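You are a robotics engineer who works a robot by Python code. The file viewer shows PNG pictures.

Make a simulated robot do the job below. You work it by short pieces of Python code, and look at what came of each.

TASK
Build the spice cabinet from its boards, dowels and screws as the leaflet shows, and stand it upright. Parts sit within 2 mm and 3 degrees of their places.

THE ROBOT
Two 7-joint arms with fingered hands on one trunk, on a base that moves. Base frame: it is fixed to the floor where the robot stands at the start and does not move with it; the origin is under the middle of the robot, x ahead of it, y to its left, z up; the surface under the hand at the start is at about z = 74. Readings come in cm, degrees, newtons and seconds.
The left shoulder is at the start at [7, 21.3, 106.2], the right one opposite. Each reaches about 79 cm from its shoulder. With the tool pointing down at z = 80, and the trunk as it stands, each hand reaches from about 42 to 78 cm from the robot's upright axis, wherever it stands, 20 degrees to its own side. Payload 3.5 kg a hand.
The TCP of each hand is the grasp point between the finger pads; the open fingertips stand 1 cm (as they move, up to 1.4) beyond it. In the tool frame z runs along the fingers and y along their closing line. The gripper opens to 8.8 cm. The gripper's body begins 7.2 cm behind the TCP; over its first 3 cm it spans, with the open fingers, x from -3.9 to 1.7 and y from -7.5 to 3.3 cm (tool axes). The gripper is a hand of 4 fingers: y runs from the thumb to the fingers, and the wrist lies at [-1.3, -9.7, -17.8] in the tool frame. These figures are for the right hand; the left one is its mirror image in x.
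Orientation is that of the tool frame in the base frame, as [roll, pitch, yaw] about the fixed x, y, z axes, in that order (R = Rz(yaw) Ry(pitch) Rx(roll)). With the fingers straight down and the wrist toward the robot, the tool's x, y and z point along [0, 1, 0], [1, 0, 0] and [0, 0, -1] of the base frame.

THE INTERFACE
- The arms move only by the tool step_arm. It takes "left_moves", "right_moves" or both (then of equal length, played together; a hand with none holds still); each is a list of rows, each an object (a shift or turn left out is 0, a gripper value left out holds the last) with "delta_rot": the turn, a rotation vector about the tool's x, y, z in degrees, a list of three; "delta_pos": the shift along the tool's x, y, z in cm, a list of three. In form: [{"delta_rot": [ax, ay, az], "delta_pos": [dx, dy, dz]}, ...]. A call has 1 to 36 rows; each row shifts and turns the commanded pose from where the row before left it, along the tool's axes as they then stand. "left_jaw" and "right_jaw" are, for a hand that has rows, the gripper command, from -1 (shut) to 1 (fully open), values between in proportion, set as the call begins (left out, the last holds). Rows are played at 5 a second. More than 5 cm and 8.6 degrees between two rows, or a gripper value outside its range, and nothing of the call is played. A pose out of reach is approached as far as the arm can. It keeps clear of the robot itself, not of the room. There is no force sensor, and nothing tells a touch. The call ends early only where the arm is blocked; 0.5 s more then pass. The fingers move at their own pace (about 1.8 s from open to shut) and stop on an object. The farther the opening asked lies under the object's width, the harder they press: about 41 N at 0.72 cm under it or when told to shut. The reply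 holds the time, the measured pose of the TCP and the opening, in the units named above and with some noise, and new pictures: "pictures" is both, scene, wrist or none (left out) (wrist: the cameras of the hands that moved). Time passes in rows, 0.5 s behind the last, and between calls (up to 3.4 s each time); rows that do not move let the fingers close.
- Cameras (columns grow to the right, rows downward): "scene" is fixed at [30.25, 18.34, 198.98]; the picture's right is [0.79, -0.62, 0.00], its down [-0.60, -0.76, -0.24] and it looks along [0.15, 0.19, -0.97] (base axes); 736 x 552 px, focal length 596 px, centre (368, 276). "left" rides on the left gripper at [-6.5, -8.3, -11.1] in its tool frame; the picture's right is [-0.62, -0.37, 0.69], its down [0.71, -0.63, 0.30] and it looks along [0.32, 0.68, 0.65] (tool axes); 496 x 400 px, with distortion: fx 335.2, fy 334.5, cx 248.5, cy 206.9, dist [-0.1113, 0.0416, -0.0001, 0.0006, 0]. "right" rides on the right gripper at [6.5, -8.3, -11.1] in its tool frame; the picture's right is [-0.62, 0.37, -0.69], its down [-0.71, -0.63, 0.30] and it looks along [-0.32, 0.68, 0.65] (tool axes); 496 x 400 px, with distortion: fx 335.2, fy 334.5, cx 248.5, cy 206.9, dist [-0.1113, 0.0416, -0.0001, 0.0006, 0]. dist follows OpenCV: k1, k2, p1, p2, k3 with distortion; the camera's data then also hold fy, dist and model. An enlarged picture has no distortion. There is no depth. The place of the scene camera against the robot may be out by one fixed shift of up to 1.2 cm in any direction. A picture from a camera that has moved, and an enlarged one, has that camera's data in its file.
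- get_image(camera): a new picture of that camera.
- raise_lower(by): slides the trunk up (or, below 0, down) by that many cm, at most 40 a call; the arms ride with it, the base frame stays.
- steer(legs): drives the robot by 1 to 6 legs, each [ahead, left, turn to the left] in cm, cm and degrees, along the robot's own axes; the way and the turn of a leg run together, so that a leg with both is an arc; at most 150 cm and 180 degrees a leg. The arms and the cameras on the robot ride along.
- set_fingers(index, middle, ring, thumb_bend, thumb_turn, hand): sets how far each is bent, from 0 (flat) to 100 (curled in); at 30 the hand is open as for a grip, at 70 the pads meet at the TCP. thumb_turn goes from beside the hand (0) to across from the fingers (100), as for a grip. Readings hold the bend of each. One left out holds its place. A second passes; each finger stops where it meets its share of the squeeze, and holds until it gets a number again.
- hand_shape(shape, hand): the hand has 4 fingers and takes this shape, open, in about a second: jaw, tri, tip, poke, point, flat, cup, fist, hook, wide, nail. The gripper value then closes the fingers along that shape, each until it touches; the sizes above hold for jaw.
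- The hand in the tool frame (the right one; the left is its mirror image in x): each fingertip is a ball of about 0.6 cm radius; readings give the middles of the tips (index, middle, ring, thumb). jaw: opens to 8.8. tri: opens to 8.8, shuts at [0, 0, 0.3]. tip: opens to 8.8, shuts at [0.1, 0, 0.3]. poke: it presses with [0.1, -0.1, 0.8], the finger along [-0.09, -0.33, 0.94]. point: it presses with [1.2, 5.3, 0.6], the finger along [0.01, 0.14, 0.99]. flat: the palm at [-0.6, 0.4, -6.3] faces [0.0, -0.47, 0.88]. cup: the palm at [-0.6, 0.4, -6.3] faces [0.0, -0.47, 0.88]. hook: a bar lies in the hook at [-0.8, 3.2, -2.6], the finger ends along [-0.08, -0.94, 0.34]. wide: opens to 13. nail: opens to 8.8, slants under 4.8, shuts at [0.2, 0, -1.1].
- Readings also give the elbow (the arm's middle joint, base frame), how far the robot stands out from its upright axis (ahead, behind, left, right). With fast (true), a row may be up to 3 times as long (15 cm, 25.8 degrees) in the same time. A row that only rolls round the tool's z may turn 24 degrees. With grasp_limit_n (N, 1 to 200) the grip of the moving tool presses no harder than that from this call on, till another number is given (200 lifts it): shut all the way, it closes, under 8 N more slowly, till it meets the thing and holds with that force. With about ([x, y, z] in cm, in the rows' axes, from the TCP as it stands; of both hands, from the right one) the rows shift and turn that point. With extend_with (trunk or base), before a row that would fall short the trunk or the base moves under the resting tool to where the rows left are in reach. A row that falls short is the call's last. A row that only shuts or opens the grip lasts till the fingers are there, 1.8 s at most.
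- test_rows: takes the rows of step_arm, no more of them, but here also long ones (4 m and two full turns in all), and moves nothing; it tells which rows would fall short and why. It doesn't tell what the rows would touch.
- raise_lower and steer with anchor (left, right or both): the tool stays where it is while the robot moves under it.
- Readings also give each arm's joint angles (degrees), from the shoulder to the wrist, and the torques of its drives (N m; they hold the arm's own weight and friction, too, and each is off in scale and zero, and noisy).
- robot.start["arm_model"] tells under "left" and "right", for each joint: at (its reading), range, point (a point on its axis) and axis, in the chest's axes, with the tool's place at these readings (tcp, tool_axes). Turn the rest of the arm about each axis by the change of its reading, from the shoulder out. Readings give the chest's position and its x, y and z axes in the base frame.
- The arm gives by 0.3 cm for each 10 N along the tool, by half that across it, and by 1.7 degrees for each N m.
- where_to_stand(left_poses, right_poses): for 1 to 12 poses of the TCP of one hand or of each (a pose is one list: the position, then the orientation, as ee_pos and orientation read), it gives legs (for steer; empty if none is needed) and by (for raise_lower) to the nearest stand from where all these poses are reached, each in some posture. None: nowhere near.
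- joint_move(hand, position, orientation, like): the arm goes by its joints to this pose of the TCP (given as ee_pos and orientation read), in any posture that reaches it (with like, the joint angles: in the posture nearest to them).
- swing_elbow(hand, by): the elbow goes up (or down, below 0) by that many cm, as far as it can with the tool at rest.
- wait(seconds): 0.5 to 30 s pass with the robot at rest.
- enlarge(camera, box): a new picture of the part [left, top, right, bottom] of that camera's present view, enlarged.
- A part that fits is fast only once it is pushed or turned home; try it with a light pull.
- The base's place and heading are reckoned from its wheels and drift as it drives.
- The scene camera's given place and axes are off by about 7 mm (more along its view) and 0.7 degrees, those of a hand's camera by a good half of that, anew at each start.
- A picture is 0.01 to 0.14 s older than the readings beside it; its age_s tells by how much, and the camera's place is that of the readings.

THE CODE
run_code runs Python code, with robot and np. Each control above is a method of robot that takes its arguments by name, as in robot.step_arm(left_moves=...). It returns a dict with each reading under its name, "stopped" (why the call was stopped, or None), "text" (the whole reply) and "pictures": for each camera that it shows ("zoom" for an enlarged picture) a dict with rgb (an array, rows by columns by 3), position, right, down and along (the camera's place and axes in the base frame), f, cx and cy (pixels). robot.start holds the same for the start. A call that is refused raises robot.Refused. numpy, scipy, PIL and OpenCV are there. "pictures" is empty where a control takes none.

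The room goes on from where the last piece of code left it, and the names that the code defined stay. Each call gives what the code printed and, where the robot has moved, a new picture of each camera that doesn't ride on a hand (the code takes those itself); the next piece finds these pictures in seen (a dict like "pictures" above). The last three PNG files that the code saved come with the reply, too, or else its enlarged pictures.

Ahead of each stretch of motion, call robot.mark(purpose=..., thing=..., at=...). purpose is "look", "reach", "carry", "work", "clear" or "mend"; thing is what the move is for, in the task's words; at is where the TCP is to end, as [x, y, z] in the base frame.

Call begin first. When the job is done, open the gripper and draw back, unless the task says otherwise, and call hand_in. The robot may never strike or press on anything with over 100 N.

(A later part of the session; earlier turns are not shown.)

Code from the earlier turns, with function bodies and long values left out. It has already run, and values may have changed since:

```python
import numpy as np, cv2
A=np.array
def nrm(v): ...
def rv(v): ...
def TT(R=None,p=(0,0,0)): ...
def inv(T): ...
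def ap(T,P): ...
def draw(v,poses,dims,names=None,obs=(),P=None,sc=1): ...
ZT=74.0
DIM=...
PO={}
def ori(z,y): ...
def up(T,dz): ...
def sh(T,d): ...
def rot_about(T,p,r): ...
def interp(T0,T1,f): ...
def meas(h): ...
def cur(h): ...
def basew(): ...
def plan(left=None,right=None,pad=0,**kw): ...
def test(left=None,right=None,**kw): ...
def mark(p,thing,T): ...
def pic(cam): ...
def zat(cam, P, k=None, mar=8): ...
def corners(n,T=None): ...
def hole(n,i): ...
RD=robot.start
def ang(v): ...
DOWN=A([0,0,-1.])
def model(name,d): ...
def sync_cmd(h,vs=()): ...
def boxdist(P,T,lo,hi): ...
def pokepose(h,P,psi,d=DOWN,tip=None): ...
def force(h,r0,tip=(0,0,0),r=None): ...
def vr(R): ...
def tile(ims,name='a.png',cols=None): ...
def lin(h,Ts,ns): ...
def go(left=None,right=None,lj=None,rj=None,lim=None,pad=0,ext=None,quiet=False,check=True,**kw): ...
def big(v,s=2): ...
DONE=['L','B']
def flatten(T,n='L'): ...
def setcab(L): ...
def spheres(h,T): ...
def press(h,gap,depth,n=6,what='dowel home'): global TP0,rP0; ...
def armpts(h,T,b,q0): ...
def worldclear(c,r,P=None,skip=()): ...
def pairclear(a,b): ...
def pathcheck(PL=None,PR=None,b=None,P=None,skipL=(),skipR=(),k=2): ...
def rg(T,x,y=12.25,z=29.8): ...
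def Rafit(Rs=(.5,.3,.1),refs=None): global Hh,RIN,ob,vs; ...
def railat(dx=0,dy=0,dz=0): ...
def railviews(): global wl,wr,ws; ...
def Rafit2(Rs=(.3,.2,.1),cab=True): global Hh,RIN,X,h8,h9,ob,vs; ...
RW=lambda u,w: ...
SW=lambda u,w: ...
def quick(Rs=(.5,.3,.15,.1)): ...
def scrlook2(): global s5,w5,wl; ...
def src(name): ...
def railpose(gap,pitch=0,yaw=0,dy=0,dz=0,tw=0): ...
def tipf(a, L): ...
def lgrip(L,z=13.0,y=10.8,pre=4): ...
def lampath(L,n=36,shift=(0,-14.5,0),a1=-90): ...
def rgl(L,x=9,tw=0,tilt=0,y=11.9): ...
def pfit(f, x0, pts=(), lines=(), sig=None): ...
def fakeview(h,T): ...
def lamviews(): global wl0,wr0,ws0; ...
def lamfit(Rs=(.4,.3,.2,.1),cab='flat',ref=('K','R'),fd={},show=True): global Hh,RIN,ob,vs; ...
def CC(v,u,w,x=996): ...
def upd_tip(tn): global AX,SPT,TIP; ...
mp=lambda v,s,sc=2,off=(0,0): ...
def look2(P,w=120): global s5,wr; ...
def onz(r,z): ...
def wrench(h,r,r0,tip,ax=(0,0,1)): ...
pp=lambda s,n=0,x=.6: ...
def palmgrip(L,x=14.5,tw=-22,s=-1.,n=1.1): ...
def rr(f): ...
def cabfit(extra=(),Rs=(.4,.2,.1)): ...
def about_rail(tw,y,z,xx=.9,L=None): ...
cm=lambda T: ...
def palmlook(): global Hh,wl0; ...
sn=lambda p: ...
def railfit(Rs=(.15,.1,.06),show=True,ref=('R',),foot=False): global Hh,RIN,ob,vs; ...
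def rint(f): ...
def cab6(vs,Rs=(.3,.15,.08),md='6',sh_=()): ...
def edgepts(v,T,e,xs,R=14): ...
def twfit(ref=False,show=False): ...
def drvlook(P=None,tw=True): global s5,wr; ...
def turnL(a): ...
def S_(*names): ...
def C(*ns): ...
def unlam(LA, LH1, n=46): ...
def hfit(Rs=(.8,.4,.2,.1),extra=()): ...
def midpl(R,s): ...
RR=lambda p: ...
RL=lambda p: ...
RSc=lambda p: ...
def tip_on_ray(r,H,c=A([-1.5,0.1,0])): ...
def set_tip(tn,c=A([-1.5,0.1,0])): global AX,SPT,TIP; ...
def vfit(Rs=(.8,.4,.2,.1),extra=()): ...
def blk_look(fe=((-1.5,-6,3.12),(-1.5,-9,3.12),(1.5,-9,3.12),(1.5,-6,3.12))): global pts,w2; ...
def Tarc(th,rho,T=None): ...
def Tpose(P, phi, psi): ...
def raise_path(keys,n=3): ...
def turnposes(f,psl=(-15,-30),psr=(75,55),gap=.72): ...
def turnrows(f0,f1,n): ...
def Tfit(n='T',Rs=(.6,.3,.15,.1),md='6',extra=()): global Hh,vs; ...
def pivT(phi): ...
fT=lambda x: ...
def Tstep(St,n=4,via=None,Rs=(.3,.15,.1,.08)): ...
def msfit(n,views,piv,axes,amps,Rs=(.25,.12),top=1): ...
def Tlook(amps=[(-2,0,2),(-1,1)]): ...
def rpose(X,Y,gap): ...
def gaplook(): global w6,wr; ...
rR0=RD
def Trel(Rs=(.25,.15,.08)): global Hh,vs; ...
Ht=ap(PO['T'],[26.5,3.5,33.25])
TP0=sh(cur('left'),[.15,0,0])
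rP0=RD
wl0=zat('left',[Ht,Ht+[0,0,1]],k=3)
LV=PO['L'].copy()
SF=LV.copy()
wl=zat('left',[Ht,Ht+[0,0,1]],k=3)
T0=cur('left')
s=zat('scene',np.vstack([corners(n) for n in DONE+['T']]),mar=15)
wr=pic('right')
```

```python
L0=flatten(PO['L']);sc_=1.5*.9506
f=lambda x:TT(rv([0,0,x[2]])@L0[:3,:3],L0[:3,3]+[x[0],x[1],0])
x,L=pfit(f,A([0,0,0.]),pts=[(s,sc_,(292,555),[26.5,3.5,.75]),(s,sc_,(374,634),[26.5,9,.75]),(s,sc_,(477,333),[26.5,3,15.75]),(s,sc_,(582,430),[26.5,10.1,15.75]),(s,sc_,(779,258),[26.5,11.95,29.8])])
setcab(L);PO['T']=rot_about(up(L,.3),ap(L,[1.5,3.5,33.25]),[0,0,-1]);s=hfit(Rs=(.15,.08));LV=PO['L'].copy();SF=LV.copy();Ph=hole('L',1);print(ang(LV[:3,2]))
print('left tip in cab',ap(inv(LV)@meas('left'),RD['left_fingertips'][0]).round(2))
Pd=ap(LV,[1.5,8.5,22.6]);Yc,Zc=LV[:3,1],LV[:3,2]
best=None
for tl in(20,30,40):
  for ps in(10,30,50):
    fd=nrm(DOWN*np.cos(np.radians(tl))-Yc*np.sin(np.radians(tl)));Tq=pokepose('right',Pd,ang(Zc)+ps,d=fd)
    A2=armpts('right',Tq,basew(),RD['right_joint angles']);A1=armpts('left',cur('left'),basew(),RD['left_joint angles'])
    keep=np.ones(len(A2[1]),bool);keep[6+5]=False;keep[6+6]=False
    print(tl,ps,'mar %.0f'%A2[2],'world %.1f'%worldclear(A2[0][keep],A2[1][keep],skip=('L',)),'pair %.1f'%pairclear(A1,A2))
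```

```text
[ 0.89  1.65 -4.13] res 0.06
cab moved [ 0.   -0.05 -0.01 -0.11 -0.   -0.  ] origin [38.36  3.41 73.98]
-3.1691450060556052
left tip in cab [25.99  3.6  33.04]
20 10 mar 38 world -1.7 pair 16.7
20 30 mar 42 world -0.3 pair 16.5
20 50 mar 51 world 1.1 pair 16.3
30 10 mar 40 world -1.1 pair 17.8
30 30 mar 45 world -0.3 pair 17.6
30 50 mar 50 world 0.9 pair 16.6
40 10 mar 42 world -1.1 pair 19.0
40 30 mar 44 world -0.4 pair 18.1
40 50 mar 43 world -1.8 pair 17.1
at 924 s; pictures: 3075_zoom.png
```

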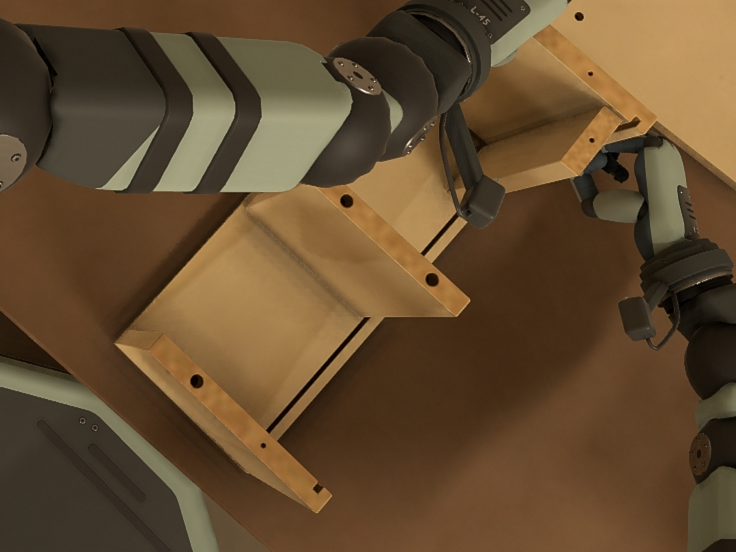

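```python
for tl in(0,10):
  for ps in(65,80,95):
    fd=nrm(DOWN*np.cos(np.radians(tl))-Yc*np.sin(np.radians(tl)));Tq=pokepose('right',Pd,ang(Zc)+ps,d=fd)
    A2=armpts('right',Tq,basew(),RD['right_joint angles']);A1=armpts('left',cur('left'),basew(),RD['left_joint angles'])
    keep=np.ones(len(A2[1]),bool);keep[6+5]=False;keep[6+6]=False
    print(tl,ps,'mar %.0f'%A2[2],'world %.1f'%worldclear(A2[0][keep],A2[1][keep],skip=('L',)),'pair %.1f'%pairclear(A1,A2))
Pd=ap(LV,[1.5,7.5,22.3]);Tq=pokepose('right',Pd,ang(Zc)+82);T0=cur('right')
W=[sh(T0,[0,-4,.5]),sh(interp(T0,Tq,.5),Yc*12+[0,0,2]),sh(Tq,Yc*12+[0,0,3]),(sh(Tq,Yc*5+[0,0,2.5]),12),(sh(Tq,[0,0,1.5]),10),(up(Tq,.4),5)]
PR=A(plan(right=W)['right']);pathcheck(PR=PR,skipL=('T','Ra'),skipR=('L',),k=1);test(right=PR)
```

```text
0 65 mar 46 world 0.9 pair 14.2
0 80 mar 41 world 0.4 pair 14.0
0 95 mar 34 world -1.1 pair 13.5
10 65 mar 49 world 0.6 pair 15.0
10 80 mar 44 world 0.4 pair 14.7
10 95 mar 37 world -0.1 pair 14.4
margin L [38, 36, 36, 36, 36, 36, 36, 36, 36, 36, 36, 36, 36, 36, 36, 36, 36, 36, 36]
margin R [47, 48, 49, 52, 54, 56, 56, 55, 54, 52, 49, 46, 44, 42, 40, 39, 38, 38, 38]
world L [6, 6, 6, 6, 6, 6, 6, 6, 6, 6, 6, 6, 6, 6, 6, 6, 6, 6, 6]
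world R [2, 3, 3, 2, 1, 1, 2, 3, 3, 2, 1, 1, 1, 1, 1, 1, 0, 0, 0]
pair [20, 21, 22, 22, 22, 21, 21, 20, 19, 18, 18, 17, 15, 14, 13, 13, 13, 13, 13]
19 rows: every row is in reach
right fingertips at the last pose, as now bent (base frame): [[59.8, 4.9, 76.3], [61.1, 3.4, 80.0], [62.5, 2.9, 80.4], [59.7, 3.5, 79.6]]
at 924 s; pictures: scene
```

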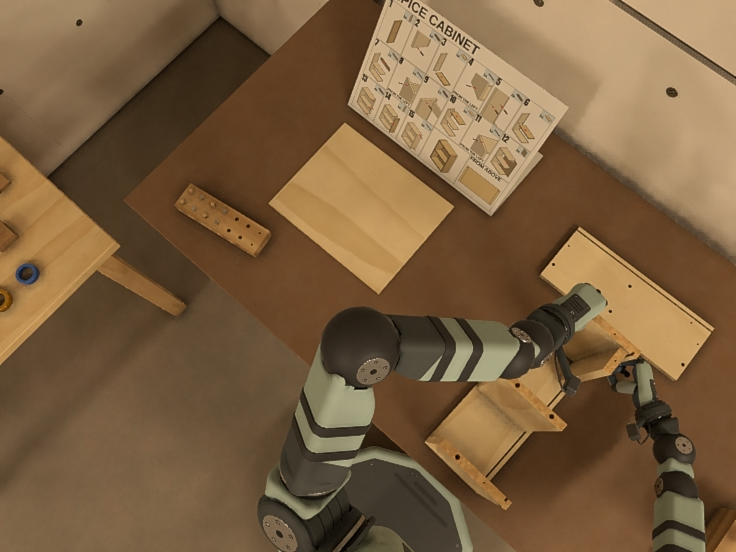

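```python
for T in(PR[5],PR[12],Tq):
    c_,r_=spheres('right',T)
    print({n:(round(float((boxdist(c_,PO[n],model(n,DIM)['lo'],model(n,DIM)['hi'])-r_).min()),1),int((boxdist(c_,PO[n],model(n,DIM)['lo'],model(n,DIM)['hi'])-r_).argmin())) for n in('S','Ra','T','L')},'table',(c_[:,2]-r_-ZT).round(1))
print(r_)
```

```text
{'S': (15.6, 6), 'Ra': (5.8, 5), 'T': (4.2, 5), 'L': (6.9, 5)} table [ 8.5 11.8  7.7  8.2  7.4  5.8  2.9  5.8]
{'S': (5.3, 4), 'Ra': (1.1, 5), 'T': (5.8, 4), 'L': (3.9, 5)} table [12.4 10.9  9.4 10.9  8.2  5.4  2.6  6.3]
{'S': (3.2, 1), 'Ra': (0.2, 2), 'T': (5.2, 2), 'L': (-1.5, 6)} table [ 9.7  8.2  6.7  8.2  5.5  2.7 -0.1  3.6]
[6.  2.8 3.6 4.2 2.8 2.2 1.5 2.2]
at 924 s; pictures: none, as the robot has not moved
```

```python
Pd=ap(LV,[1.5,7.5,21.2]);Tq=pokepose('right',Pd,ang(Zc)+82);sync_cmd('right');T0=cur('right')
W=[sh(T0,[0,-4,.5]),sh(interp(T0,Tq,.5),Yc*12+[0,0,2]),sh(Tq,Yc*12+[0,0,3]),(sh(Tq,Yc*5+[0,0,2.5]),12),(sh(Tq,[0,0,1.5]),10),(up(Tq,.5),5)]
mark('mend','hold the frame down to free the left fingertip',Tq)
go(right=W);rR0=RD;mR=meas('right')
go(right=lin('right',[up(Tq,-2.0)],[6]),quiet=True)
print('F',force('right',rR0),(meas('right')[:3,3]-mR[:3,3]).round(2),RD['right_fingertips'][0],'left',force('left',rP0))
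tile([big(draw(pic('right'),PO,DIM,DONE+['T']))],'a.png')
```

```text
right t 929 p [59.42 -5.62 76.72] dp [ 0.16 -0.17 -0.04] dr [-0.04  0.04  0.05] open 0.0 q [90, 19, 51, 83, -4, -22, -92] elb [ 44. -39. 108.]
F [  7.9   0.2 -36.3] [ 0.05  0.46 -0.61] [0.31, -0.44, 0.13] left [-5.9  0.6 -1.1]
at 931 s; pictures: scene, a.png
```

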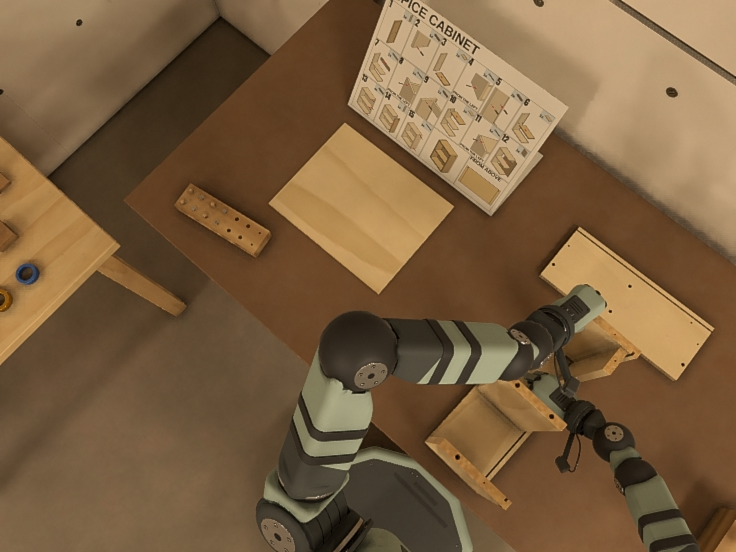

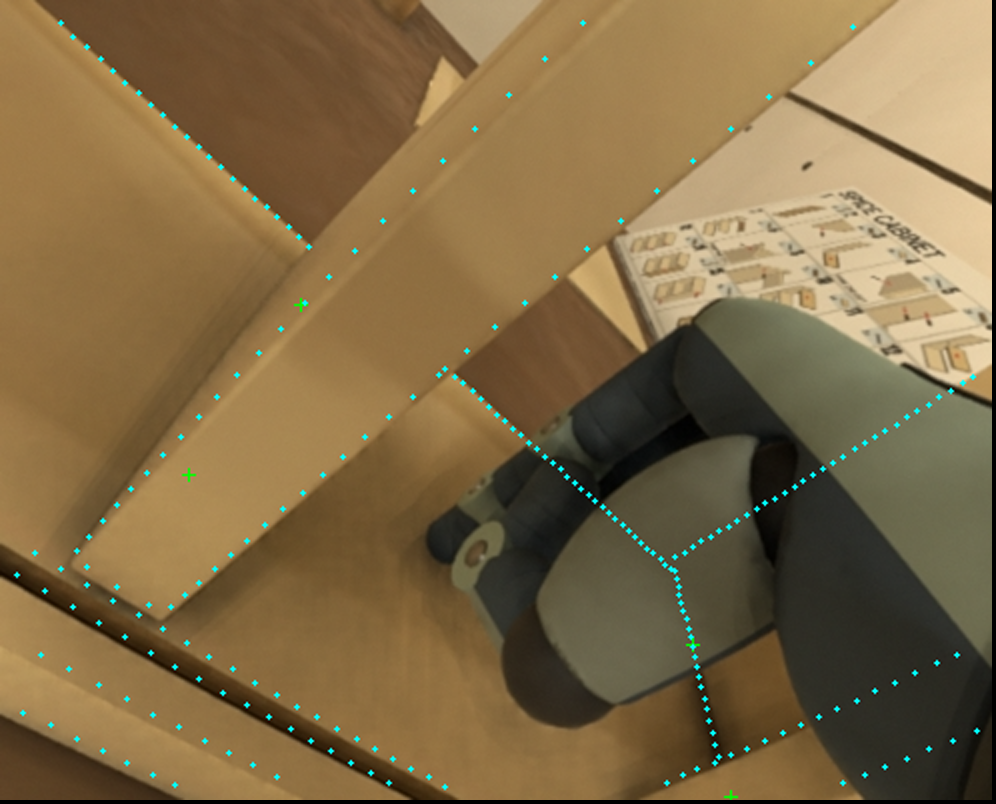

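```python
T0=cur('left');mL=meas('left')
go(left=lin('left',[sh(T0,[.3,0,2.6])],[10]),quiet=True)
print('F',force('left',rP0),(meas('left')[:3,3]-mL[:3,3]).round(2),RD['left_fingertips'][0],'right',force('right',rR0))
Ht=ap(LV,[26.85,3.5,33.25]);wl=zat('left',[Ht,Ht+[0,0,1]],k=3);tile([big(wl),big(pic('right'))],'a.png')
```

```text
F [-0.6  0.6  0.7] [ 0.37 -0.04  2.11] [-0.28, 0.02, 0.2] right [ 11.5   6.8 -36.8]
at 934 s; pictures: scene, a.png
```

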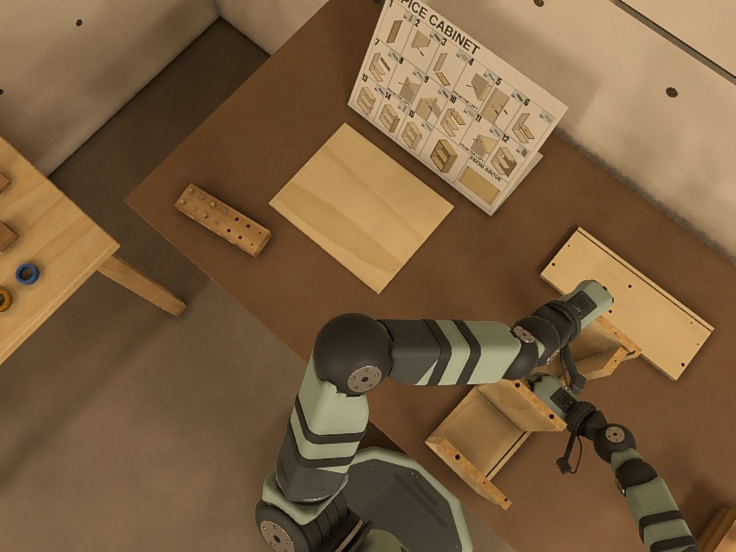

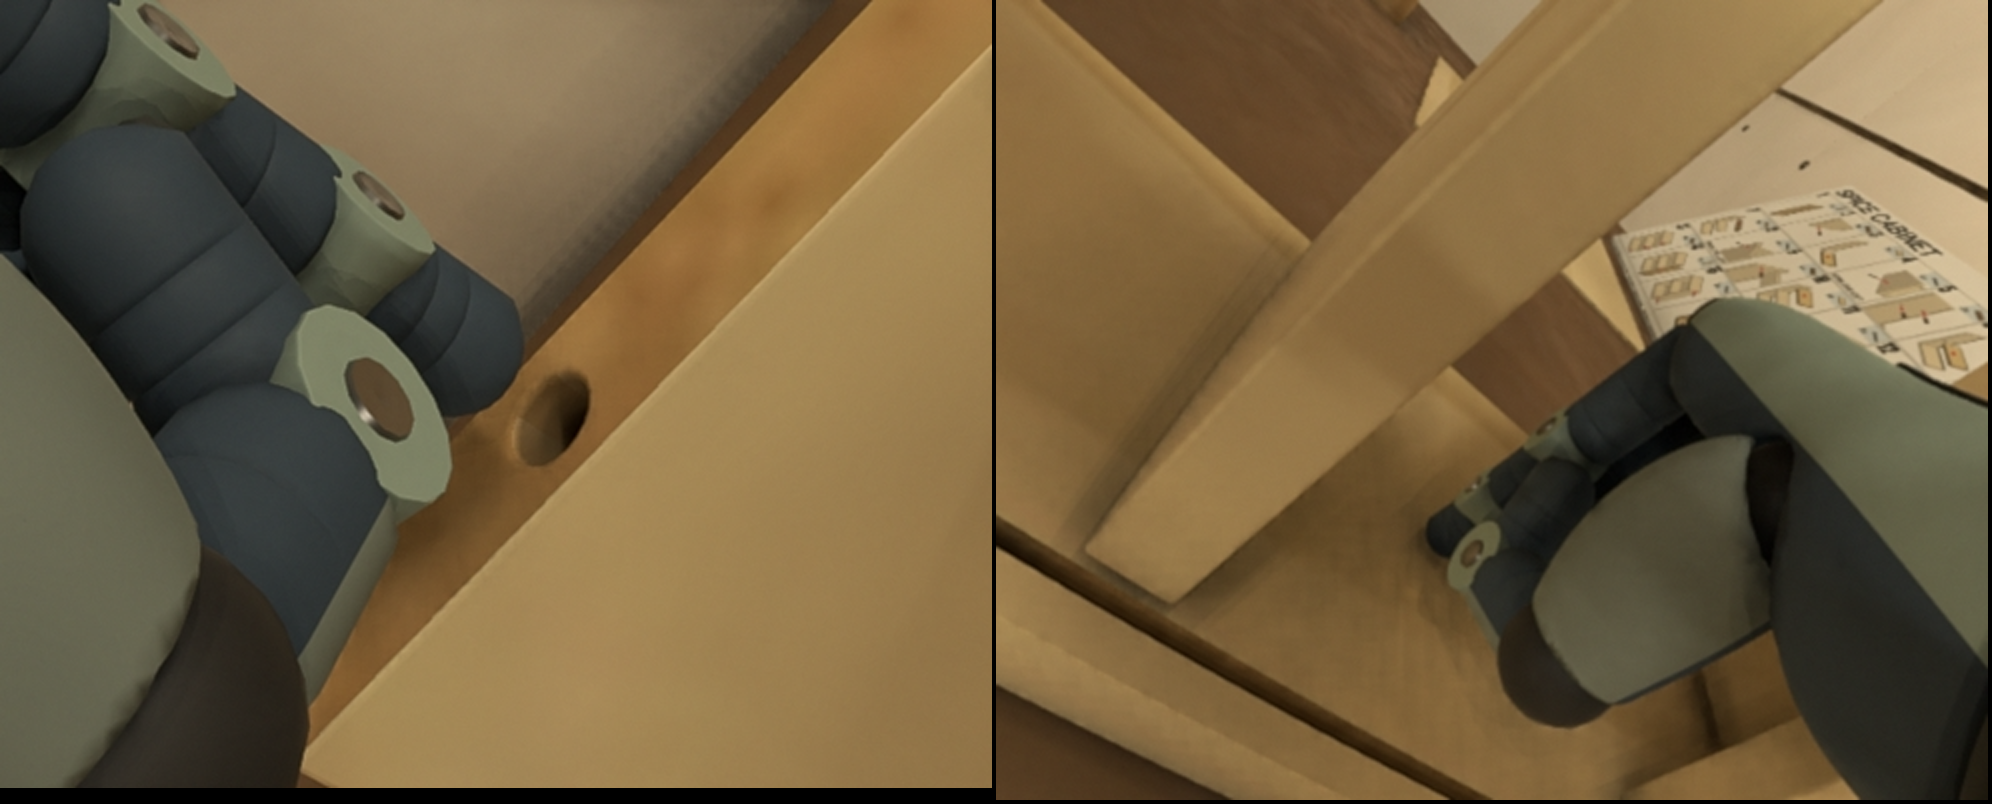

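```python
PO['T']=rot_about(up(LV,.3),Ph,[0,0,-.5]);Tn=PO['T'].copy()
Rr=rv([0,0,ang(Zc)])@ori(nrm([-.08,.82,-.55]),[.9,.25,.25]);tipc_=A([.22,0,.28])
Tg=rpose(4.8,13.1,.75);T0=cur('right')
W=[(up(T0,2.6),6),(sh(T0,Yc*5+[0,0,5]),10),sh(T0,Yc*12+[0,0,5.5]),sh(interp(Tq,Tg,.5),Yc*12+[0,0,2]),sh(Tg,Yc*5+Zc*.5+[0,0,.5]),(Tg,7)]
PR=A(plan(right=W)['right']);pathcheck(PR=PR,skipL=('T','Ra'),skipR=('L',),k=2)
Tl=cur('left');Tl1=sh(Tl,Yc*1.35+[0,0,.1]);PL=A([interp(Tl,Tl1,min(1,i/6)) for i in range(1,len(PR)+1)])
mark('work','square the top board and press it home',Tl1)
go(left=PL,right=PR);rR0=RD
s=hfit(Rs=(.3,.15,.08));LV=PO['L'].copy();SF=LV.copy();Ph=hole('L',1);PO['T']=rot_about(up(LV,.3),Ph,[0,0,-.5]);gaplook()
Ht=ap(LV,[26.85,4.85,33.25]);wl=zat('left',[Ht,Ht+[0,0,1]],k=3);tile([big(draw(wl,PO,DIM,['T'],P=Ht))],'b.png')
```

```text
margin L [35, 34, 34, 34, 34, 34, 34, 34, 34, 34, 34, 34]
margin R [40, 40, 44, 49, 55, 58, 58, 55, 51, 48, 46, 45]
world L [9, 9, 9, 9, 9, 9, 9, 9, 9, 9, 9, 9]
world R [-2, 0, 2, 2, 2, 3, 2, 2, 3, 2, 1, 1]
pair [17, 16, 16, 17, 20, 21, 23, 24, 23, 21, 19, 19]
left t 940 p [ 71.07  -3.08 102.27] dp [-0.13  0.09 -0.19] dr [0.17 0.01 0.09] open 0.0 q [142, 18, 38, 106, 30, 15, -10] elb [ 38.  19. 131.]
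right t 940 p [ 73.04 -12.09  79.12] dp [ 0.11 -0.1   0.05] dr [-0.01 -0.19 -0.14] open 0.0 q [70, 25, 75, 58, -10, -22, -46] elb [ 41. -41.  99.]
cab moved [ 0.    0.01 -0.01  0.08  0.    0.  ] origin [38.35  3.4  73.98]
at 940 s; pictures: scene, a.png, b.png
```

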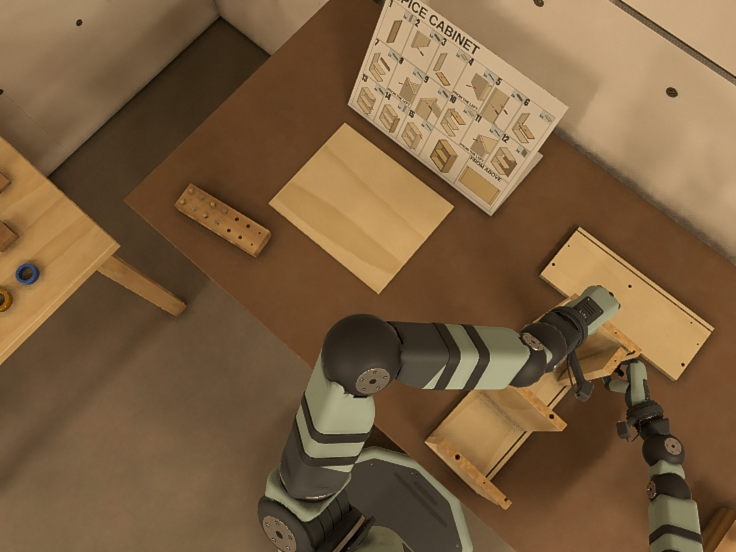

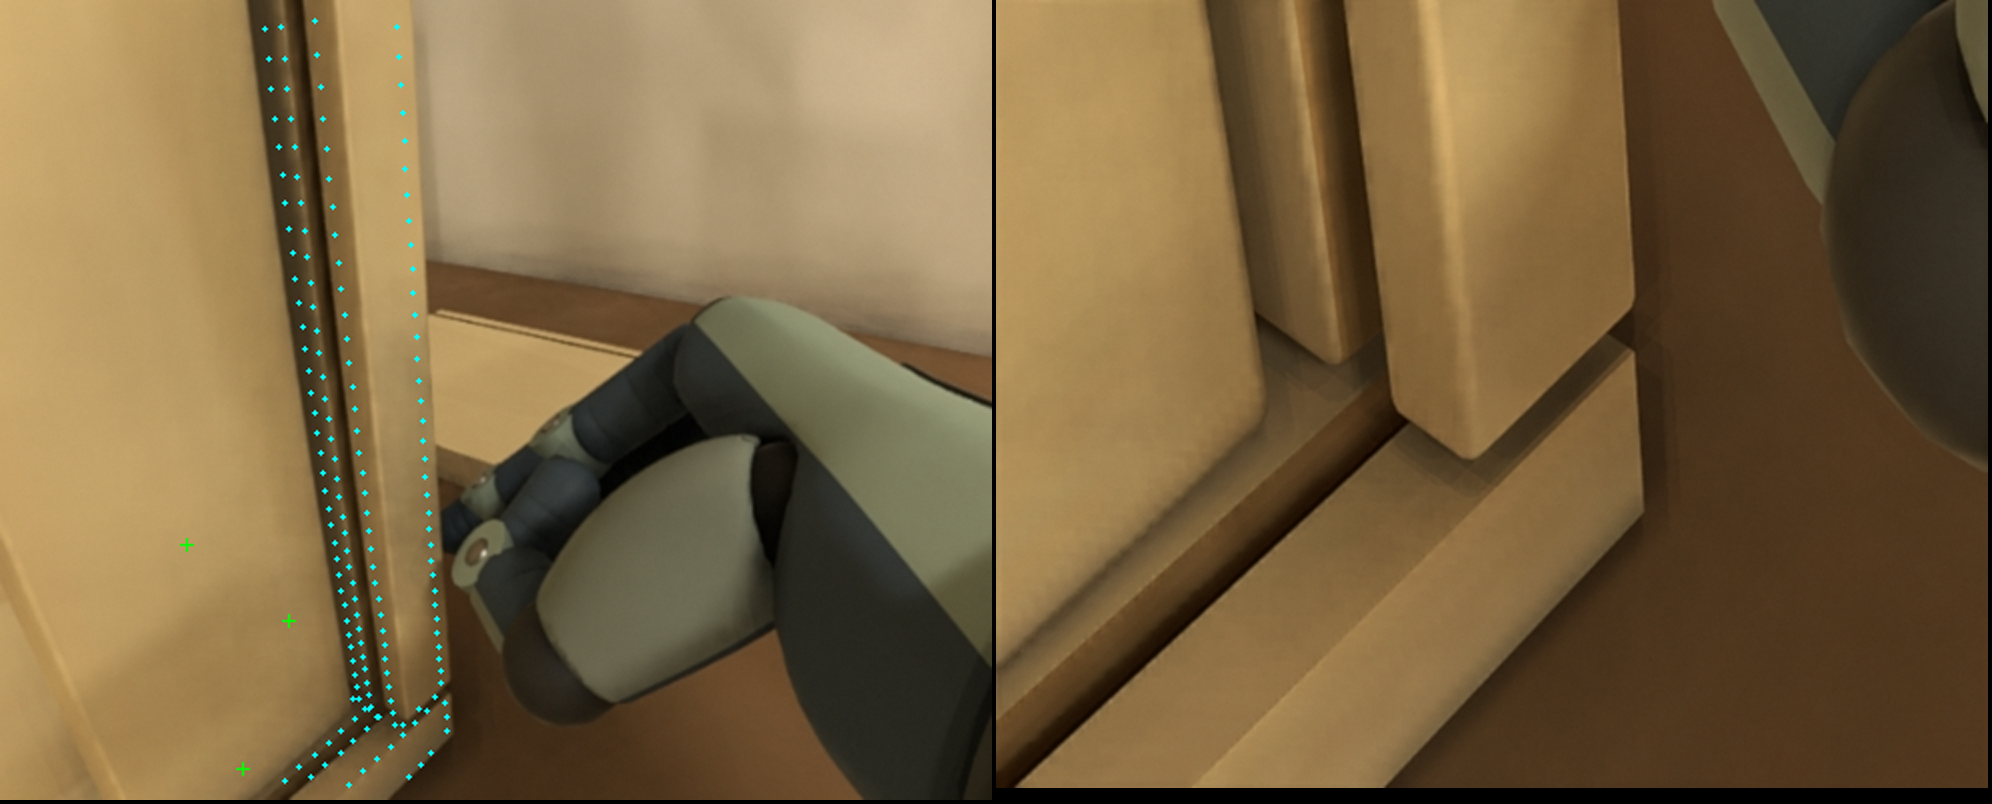

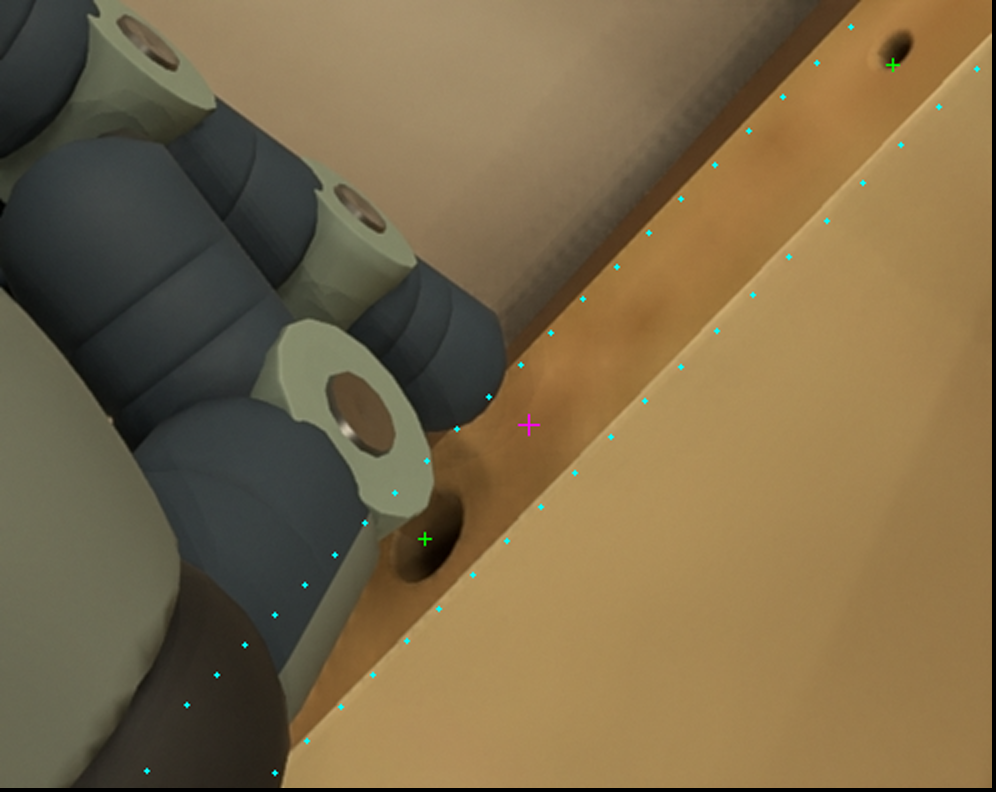

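```python
S_('gaplook','press','rpose','pokepose','force','go','sync_cmd','mark')
print(cur('left')[:3,3],meas('left')[:3,3]); print(cur('right')[:3,3])
```

```text
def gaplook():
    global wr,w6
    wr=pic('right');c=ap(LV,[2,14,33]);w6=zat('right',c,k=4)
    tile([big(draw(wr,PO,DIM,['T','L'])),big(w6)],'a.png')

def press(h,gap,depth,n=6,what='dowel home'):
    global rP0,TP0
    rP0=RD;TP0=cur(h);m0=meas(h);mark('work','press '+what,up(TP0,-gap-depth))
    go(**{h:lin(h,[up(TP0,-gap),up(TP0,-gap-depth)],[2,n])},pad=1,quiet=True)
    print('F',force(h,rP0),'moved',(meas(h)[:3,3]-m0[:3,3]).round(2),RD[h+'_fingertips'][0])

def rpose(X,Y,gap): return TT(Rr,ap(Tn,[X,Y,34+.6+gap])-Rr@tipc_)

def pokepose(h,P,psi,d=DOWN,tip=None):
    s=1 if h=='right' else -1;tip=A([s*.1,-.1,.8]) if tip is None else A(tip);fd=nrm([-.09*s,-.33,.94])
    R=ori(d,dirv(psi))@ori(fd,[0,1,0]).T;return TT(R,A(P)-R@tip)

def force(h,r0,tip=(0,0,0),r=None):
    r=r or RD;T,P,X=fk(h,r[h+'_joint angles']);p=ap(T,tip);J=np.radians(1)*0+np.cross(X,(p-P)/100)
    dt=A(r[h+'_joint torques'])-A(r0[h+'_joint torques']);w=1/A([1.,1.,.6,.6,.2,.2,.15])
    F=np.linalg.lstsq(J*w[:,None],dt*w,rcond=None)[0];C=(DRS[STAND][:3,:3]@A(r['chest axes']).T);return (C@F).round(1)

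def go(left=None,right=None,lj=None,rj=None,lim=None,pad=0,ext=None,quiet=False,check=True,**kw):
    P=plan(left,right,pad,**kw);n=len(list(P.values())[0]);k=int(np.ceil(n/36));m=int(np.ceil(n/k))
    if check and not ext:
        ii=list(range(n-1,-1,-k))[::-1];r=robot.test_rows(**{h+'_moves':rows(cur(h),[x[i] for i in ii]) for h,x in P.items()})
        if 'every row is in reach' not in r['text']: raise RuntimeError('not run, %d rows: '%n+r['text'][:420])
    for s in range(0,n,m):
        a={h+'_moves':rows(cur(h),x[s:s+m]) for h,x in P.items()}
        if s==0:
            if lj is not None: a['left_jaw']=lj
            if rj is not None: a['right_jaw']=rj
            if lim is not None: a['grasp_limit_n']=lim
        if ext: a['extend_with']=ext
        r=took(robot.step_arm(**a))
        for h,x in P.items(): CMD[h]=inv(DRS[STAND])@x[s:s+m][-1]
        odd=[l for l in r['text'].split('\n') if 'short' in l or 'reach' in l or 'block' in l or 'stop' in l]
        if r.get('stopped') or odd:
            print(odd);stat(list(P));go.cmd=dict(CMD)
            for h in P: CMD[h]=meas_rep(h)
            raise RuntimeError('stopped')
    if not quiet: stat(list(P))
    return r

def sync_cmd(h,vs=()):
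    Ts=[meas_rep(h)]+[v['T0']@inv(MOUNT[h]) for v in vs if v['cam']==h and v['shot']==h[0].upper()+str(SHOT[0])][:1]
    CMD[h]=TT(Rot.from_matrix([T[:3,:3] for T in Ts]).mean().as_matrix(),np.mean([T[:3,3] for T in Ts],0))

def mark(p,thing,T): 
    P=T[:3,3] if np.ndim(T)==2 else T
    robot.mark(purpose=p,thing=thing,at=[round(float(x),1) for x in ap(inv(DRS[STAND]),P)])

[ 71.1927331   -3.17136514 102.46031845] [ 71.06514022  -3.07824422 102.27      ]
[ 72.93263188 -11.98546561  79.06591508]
at 940 s; pictures: none, as the robot has not moved
```

```python
import inspect
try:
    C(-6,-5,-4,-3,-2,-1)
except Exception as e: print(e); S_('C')
gaplook()
```

```text
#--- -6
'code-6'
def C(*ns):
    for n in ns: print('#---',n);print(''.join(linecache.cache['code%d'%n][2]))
at 940 s; pictures: a.png
```

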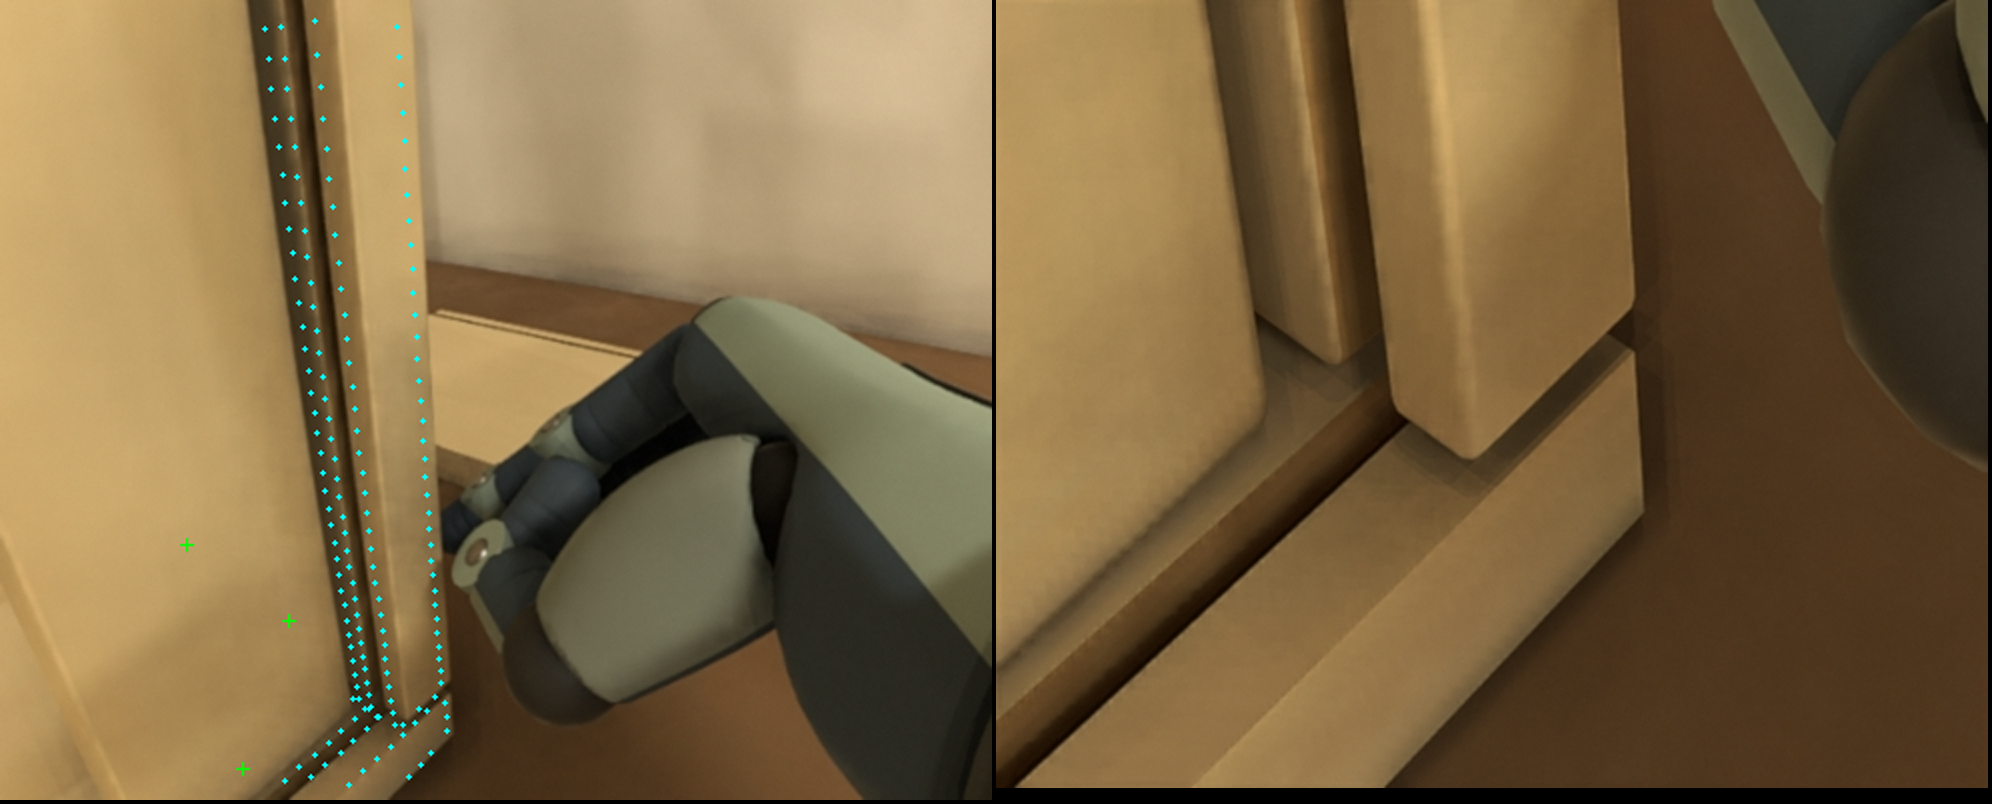

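```python
import linecache
ks=sorted(int(k[4:]) for k in linecache.cache if k.startswith('code') and k[4:].isdigit())
print(ks[-3:])
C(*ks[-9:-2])
wl=pic('left');tile([big(draw(wl,PO,DIM,['T','L']))],'a.png')
```

```text
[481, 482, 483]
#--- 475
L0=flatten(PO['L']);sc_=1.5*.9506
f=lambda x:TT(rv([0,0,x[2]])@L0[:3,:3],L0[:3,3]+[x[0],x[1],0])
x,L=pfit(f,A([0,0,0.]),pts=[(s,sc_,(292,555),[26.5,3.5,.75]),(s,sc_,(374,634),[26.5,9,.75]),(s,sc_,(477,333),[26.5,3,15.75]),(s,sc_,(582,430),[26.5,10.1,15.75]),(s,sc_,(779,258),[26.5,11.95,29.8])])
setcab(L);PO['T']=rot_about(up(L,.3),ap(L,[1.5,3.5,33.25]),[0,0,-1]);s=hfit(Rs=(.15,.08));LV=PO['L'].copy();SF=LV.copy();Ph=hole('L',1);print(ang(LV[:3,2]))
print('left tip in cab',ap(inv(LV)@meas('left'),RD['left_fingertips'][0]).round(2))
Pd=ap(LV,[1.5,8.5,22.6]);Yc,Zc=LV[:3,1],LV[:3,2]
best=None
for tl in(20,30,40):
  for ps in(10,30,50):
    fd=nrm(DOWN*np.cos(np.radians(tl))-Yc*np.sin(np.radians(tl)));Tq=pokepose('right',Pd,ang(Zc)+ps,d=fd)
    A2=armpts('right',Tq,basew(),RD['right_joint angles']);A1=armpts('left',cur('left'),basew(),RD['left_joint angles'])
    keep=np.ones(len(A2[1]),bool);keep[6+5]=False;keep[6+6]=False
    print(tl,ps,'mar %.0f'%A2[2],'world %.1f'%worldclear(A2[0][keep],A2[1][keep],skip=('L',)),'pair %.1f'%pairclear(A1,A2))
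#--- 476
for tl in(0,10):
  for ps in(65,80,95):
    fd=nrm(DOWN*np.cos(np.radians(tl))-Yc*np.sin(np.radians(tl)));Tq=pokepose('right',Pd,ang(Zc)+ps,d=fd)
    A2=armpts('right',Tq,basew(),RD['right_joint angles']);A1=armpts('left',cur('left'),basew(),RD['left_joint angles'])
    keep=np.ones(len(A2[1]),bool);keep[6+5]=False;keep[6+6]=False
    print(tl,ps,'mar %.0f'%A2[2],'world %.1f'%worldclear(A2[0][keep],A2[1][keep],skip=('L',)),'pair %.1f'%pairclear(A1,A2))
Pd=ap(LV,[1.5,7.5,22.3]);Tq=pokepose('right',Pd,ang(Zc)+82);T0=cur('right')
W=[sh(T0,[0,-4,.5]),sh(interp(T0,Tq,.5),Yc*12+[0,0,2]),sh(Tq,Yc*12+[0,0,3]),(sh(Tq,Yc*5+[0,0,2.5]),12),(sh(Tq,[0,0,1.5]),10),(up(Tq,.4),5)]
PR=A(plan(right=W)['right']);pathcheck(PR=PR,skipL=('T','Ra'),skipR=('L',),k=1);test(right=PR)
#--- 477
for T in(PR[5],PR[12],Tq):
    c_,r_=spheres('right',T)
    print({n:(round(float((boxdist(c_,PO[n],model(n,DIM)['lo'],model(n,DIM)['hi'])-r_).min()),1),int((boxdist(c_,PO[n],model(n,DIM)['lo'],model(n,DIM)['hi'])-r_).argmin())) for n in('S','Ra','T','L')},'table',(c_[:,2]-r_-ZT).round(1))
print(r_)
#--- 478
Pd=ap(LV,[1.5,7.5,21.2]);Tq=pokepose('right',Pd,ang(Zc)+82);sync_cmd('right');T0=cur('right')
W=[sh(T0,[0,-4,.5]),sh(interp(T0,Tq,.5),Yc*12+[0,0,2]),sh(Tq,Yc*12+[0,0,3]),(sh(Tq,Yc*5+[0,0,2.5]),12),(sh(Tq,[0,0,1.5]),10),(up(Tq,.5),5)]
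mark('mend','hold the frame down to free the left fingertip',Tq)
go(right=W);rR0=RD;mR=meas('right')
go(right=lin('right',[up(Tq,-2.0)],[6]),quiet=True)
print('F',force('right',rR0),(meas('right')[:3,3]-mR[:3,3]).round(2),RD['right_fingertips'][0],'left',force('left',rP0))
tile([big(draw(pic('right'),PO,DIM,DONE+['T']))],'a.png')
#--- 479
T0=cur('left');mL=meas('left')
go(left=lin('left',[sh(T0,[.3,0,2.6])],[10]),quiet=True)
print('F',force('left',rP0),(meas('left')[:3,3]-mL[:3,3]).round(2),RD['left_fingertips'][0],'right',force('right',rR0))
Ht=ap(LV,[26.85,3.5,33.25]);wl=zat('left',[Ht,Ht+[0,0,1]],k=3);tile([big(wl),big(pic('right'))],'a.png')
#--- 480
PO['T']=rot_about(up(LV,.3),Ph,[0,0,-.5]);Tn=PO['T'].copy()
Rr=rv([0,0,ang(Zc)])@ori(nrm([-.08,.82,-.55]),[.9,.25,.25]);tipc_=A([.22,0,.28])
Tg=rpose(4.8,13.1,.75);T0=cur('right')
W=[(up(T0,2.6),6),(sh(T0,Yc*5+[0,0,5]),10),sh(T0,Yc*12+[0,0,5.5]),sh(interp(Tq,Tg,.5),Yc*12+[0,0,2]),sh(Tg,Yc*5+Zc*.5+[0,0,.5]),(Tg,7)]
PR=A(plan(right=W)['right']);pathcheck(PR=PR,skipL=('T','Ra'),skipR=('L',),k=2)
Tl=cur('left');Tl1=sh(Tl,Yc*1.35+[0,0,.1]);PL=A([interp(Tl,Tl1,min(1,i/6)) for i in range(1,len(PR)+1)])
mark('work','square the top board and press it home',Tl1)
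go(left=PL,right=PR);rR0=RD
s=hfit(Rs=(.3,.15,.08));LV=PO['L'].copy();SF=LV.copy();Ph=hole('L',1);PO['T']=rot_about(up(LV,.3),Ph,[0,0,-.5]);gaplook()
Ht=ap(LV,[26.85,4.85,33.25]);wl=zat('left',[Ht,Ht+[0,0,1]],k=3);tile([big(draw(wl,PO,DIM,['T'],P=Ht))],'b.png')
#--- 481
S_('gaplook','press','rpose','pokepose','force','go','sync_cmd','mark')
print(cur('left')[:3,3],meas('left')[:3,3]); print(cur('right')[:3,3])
at 940 s; pictures: a.png
```

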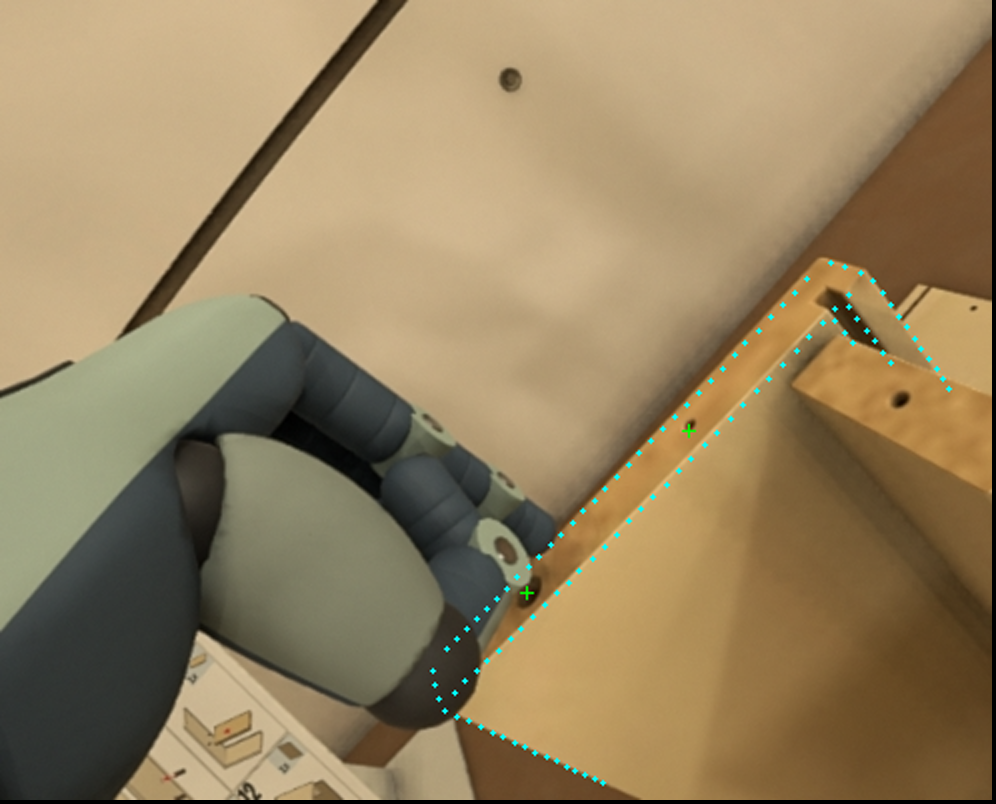

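```python
print('left tip in cab',ap(inv(LV)@meas('left'),RD['left_fingertips'][0]).round(2),'cmd',ap(inv(LV)@cur('left'),RD['left_fingertips'][0]).round(2))
print(RD['left_fingertips'])
tp=ap(inv(LV)@meas('left'),RD['left_fingertips'][0])
print('gap to T top',tp[0]-.6-26.95)
```

```text
left tip in cab [28.13  5.   33.06] cmd [28.32  5.09 33.19]
[[-0.28, 0.02, 0.2], [0.7, -0.23, -4.01], [2.14, -0.55, -4.6], [-0.61, -0.32, -3.51]]
gap to T top 0.5783956972636055
at 940 s; pictures: none, as the robot has not moved
```

```python
press('left',.75,2.9,n=8,what='top board home')
print('left tip in cab',ap(inv(LV)@meas('left'),RD['left_fingertips'][0]).round(2))
gaplook()
```

```text
F [ -0.2  -1.1 -35.9] moved [ 0.2  -0.27 -1.  ] [-0.09, 0.31, 0.26]
left tip in cab [27.17  5.11 33.59]
at 942 s; pictures: scene, a.png
```

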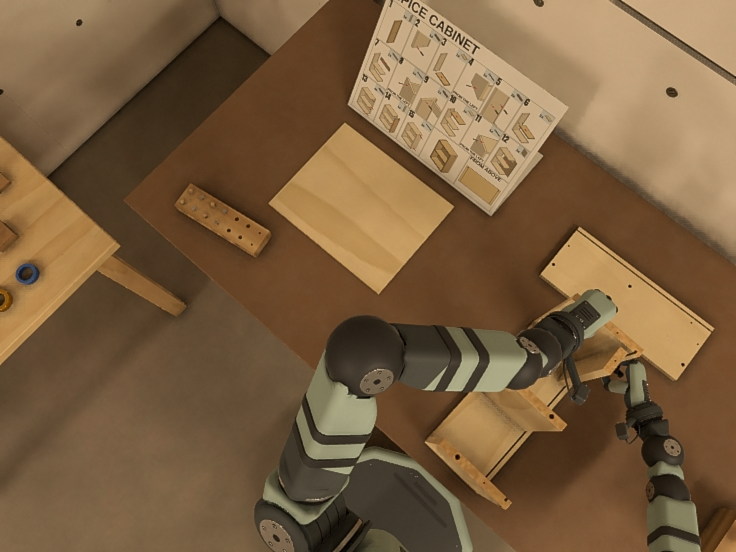

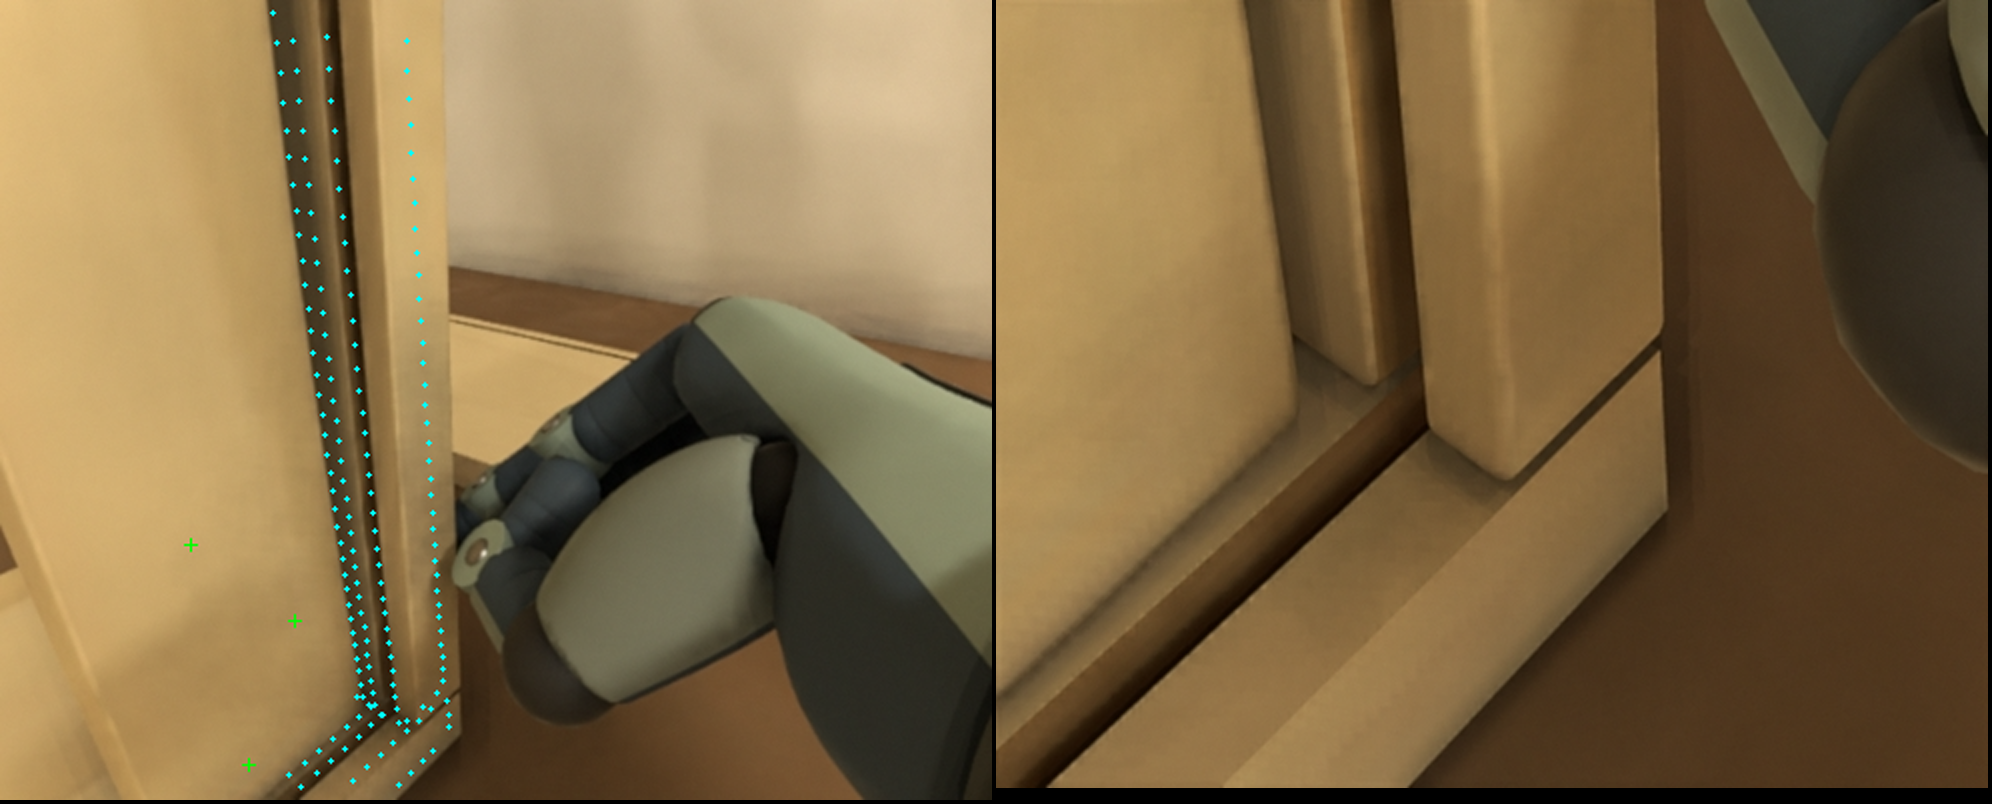

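```python
m0=meas('left')
go(left=lin('left',[sh(cur('left'),-Zc*.12+[0,0,-.8])],[4]),pad=1,quiet=True)
print('F',force('left',rP0),(meas('left')[:3,3]-m0[:3,3]).round(2),RD['left_fingertips'][0])
print('left tip in cab',ap(inv(LV)@meas('left'),RD['left_fingertips'][0]).round(2))
gaplook()
```

```text
F [ -2.4  -2.6 -44.5] [-0.23  0.02 -0.03] [-0.09, 0.31, 0.26]
left tip in cab [27.14  5.1  33.37]
at 944 s; pictures: scene, a.png
```

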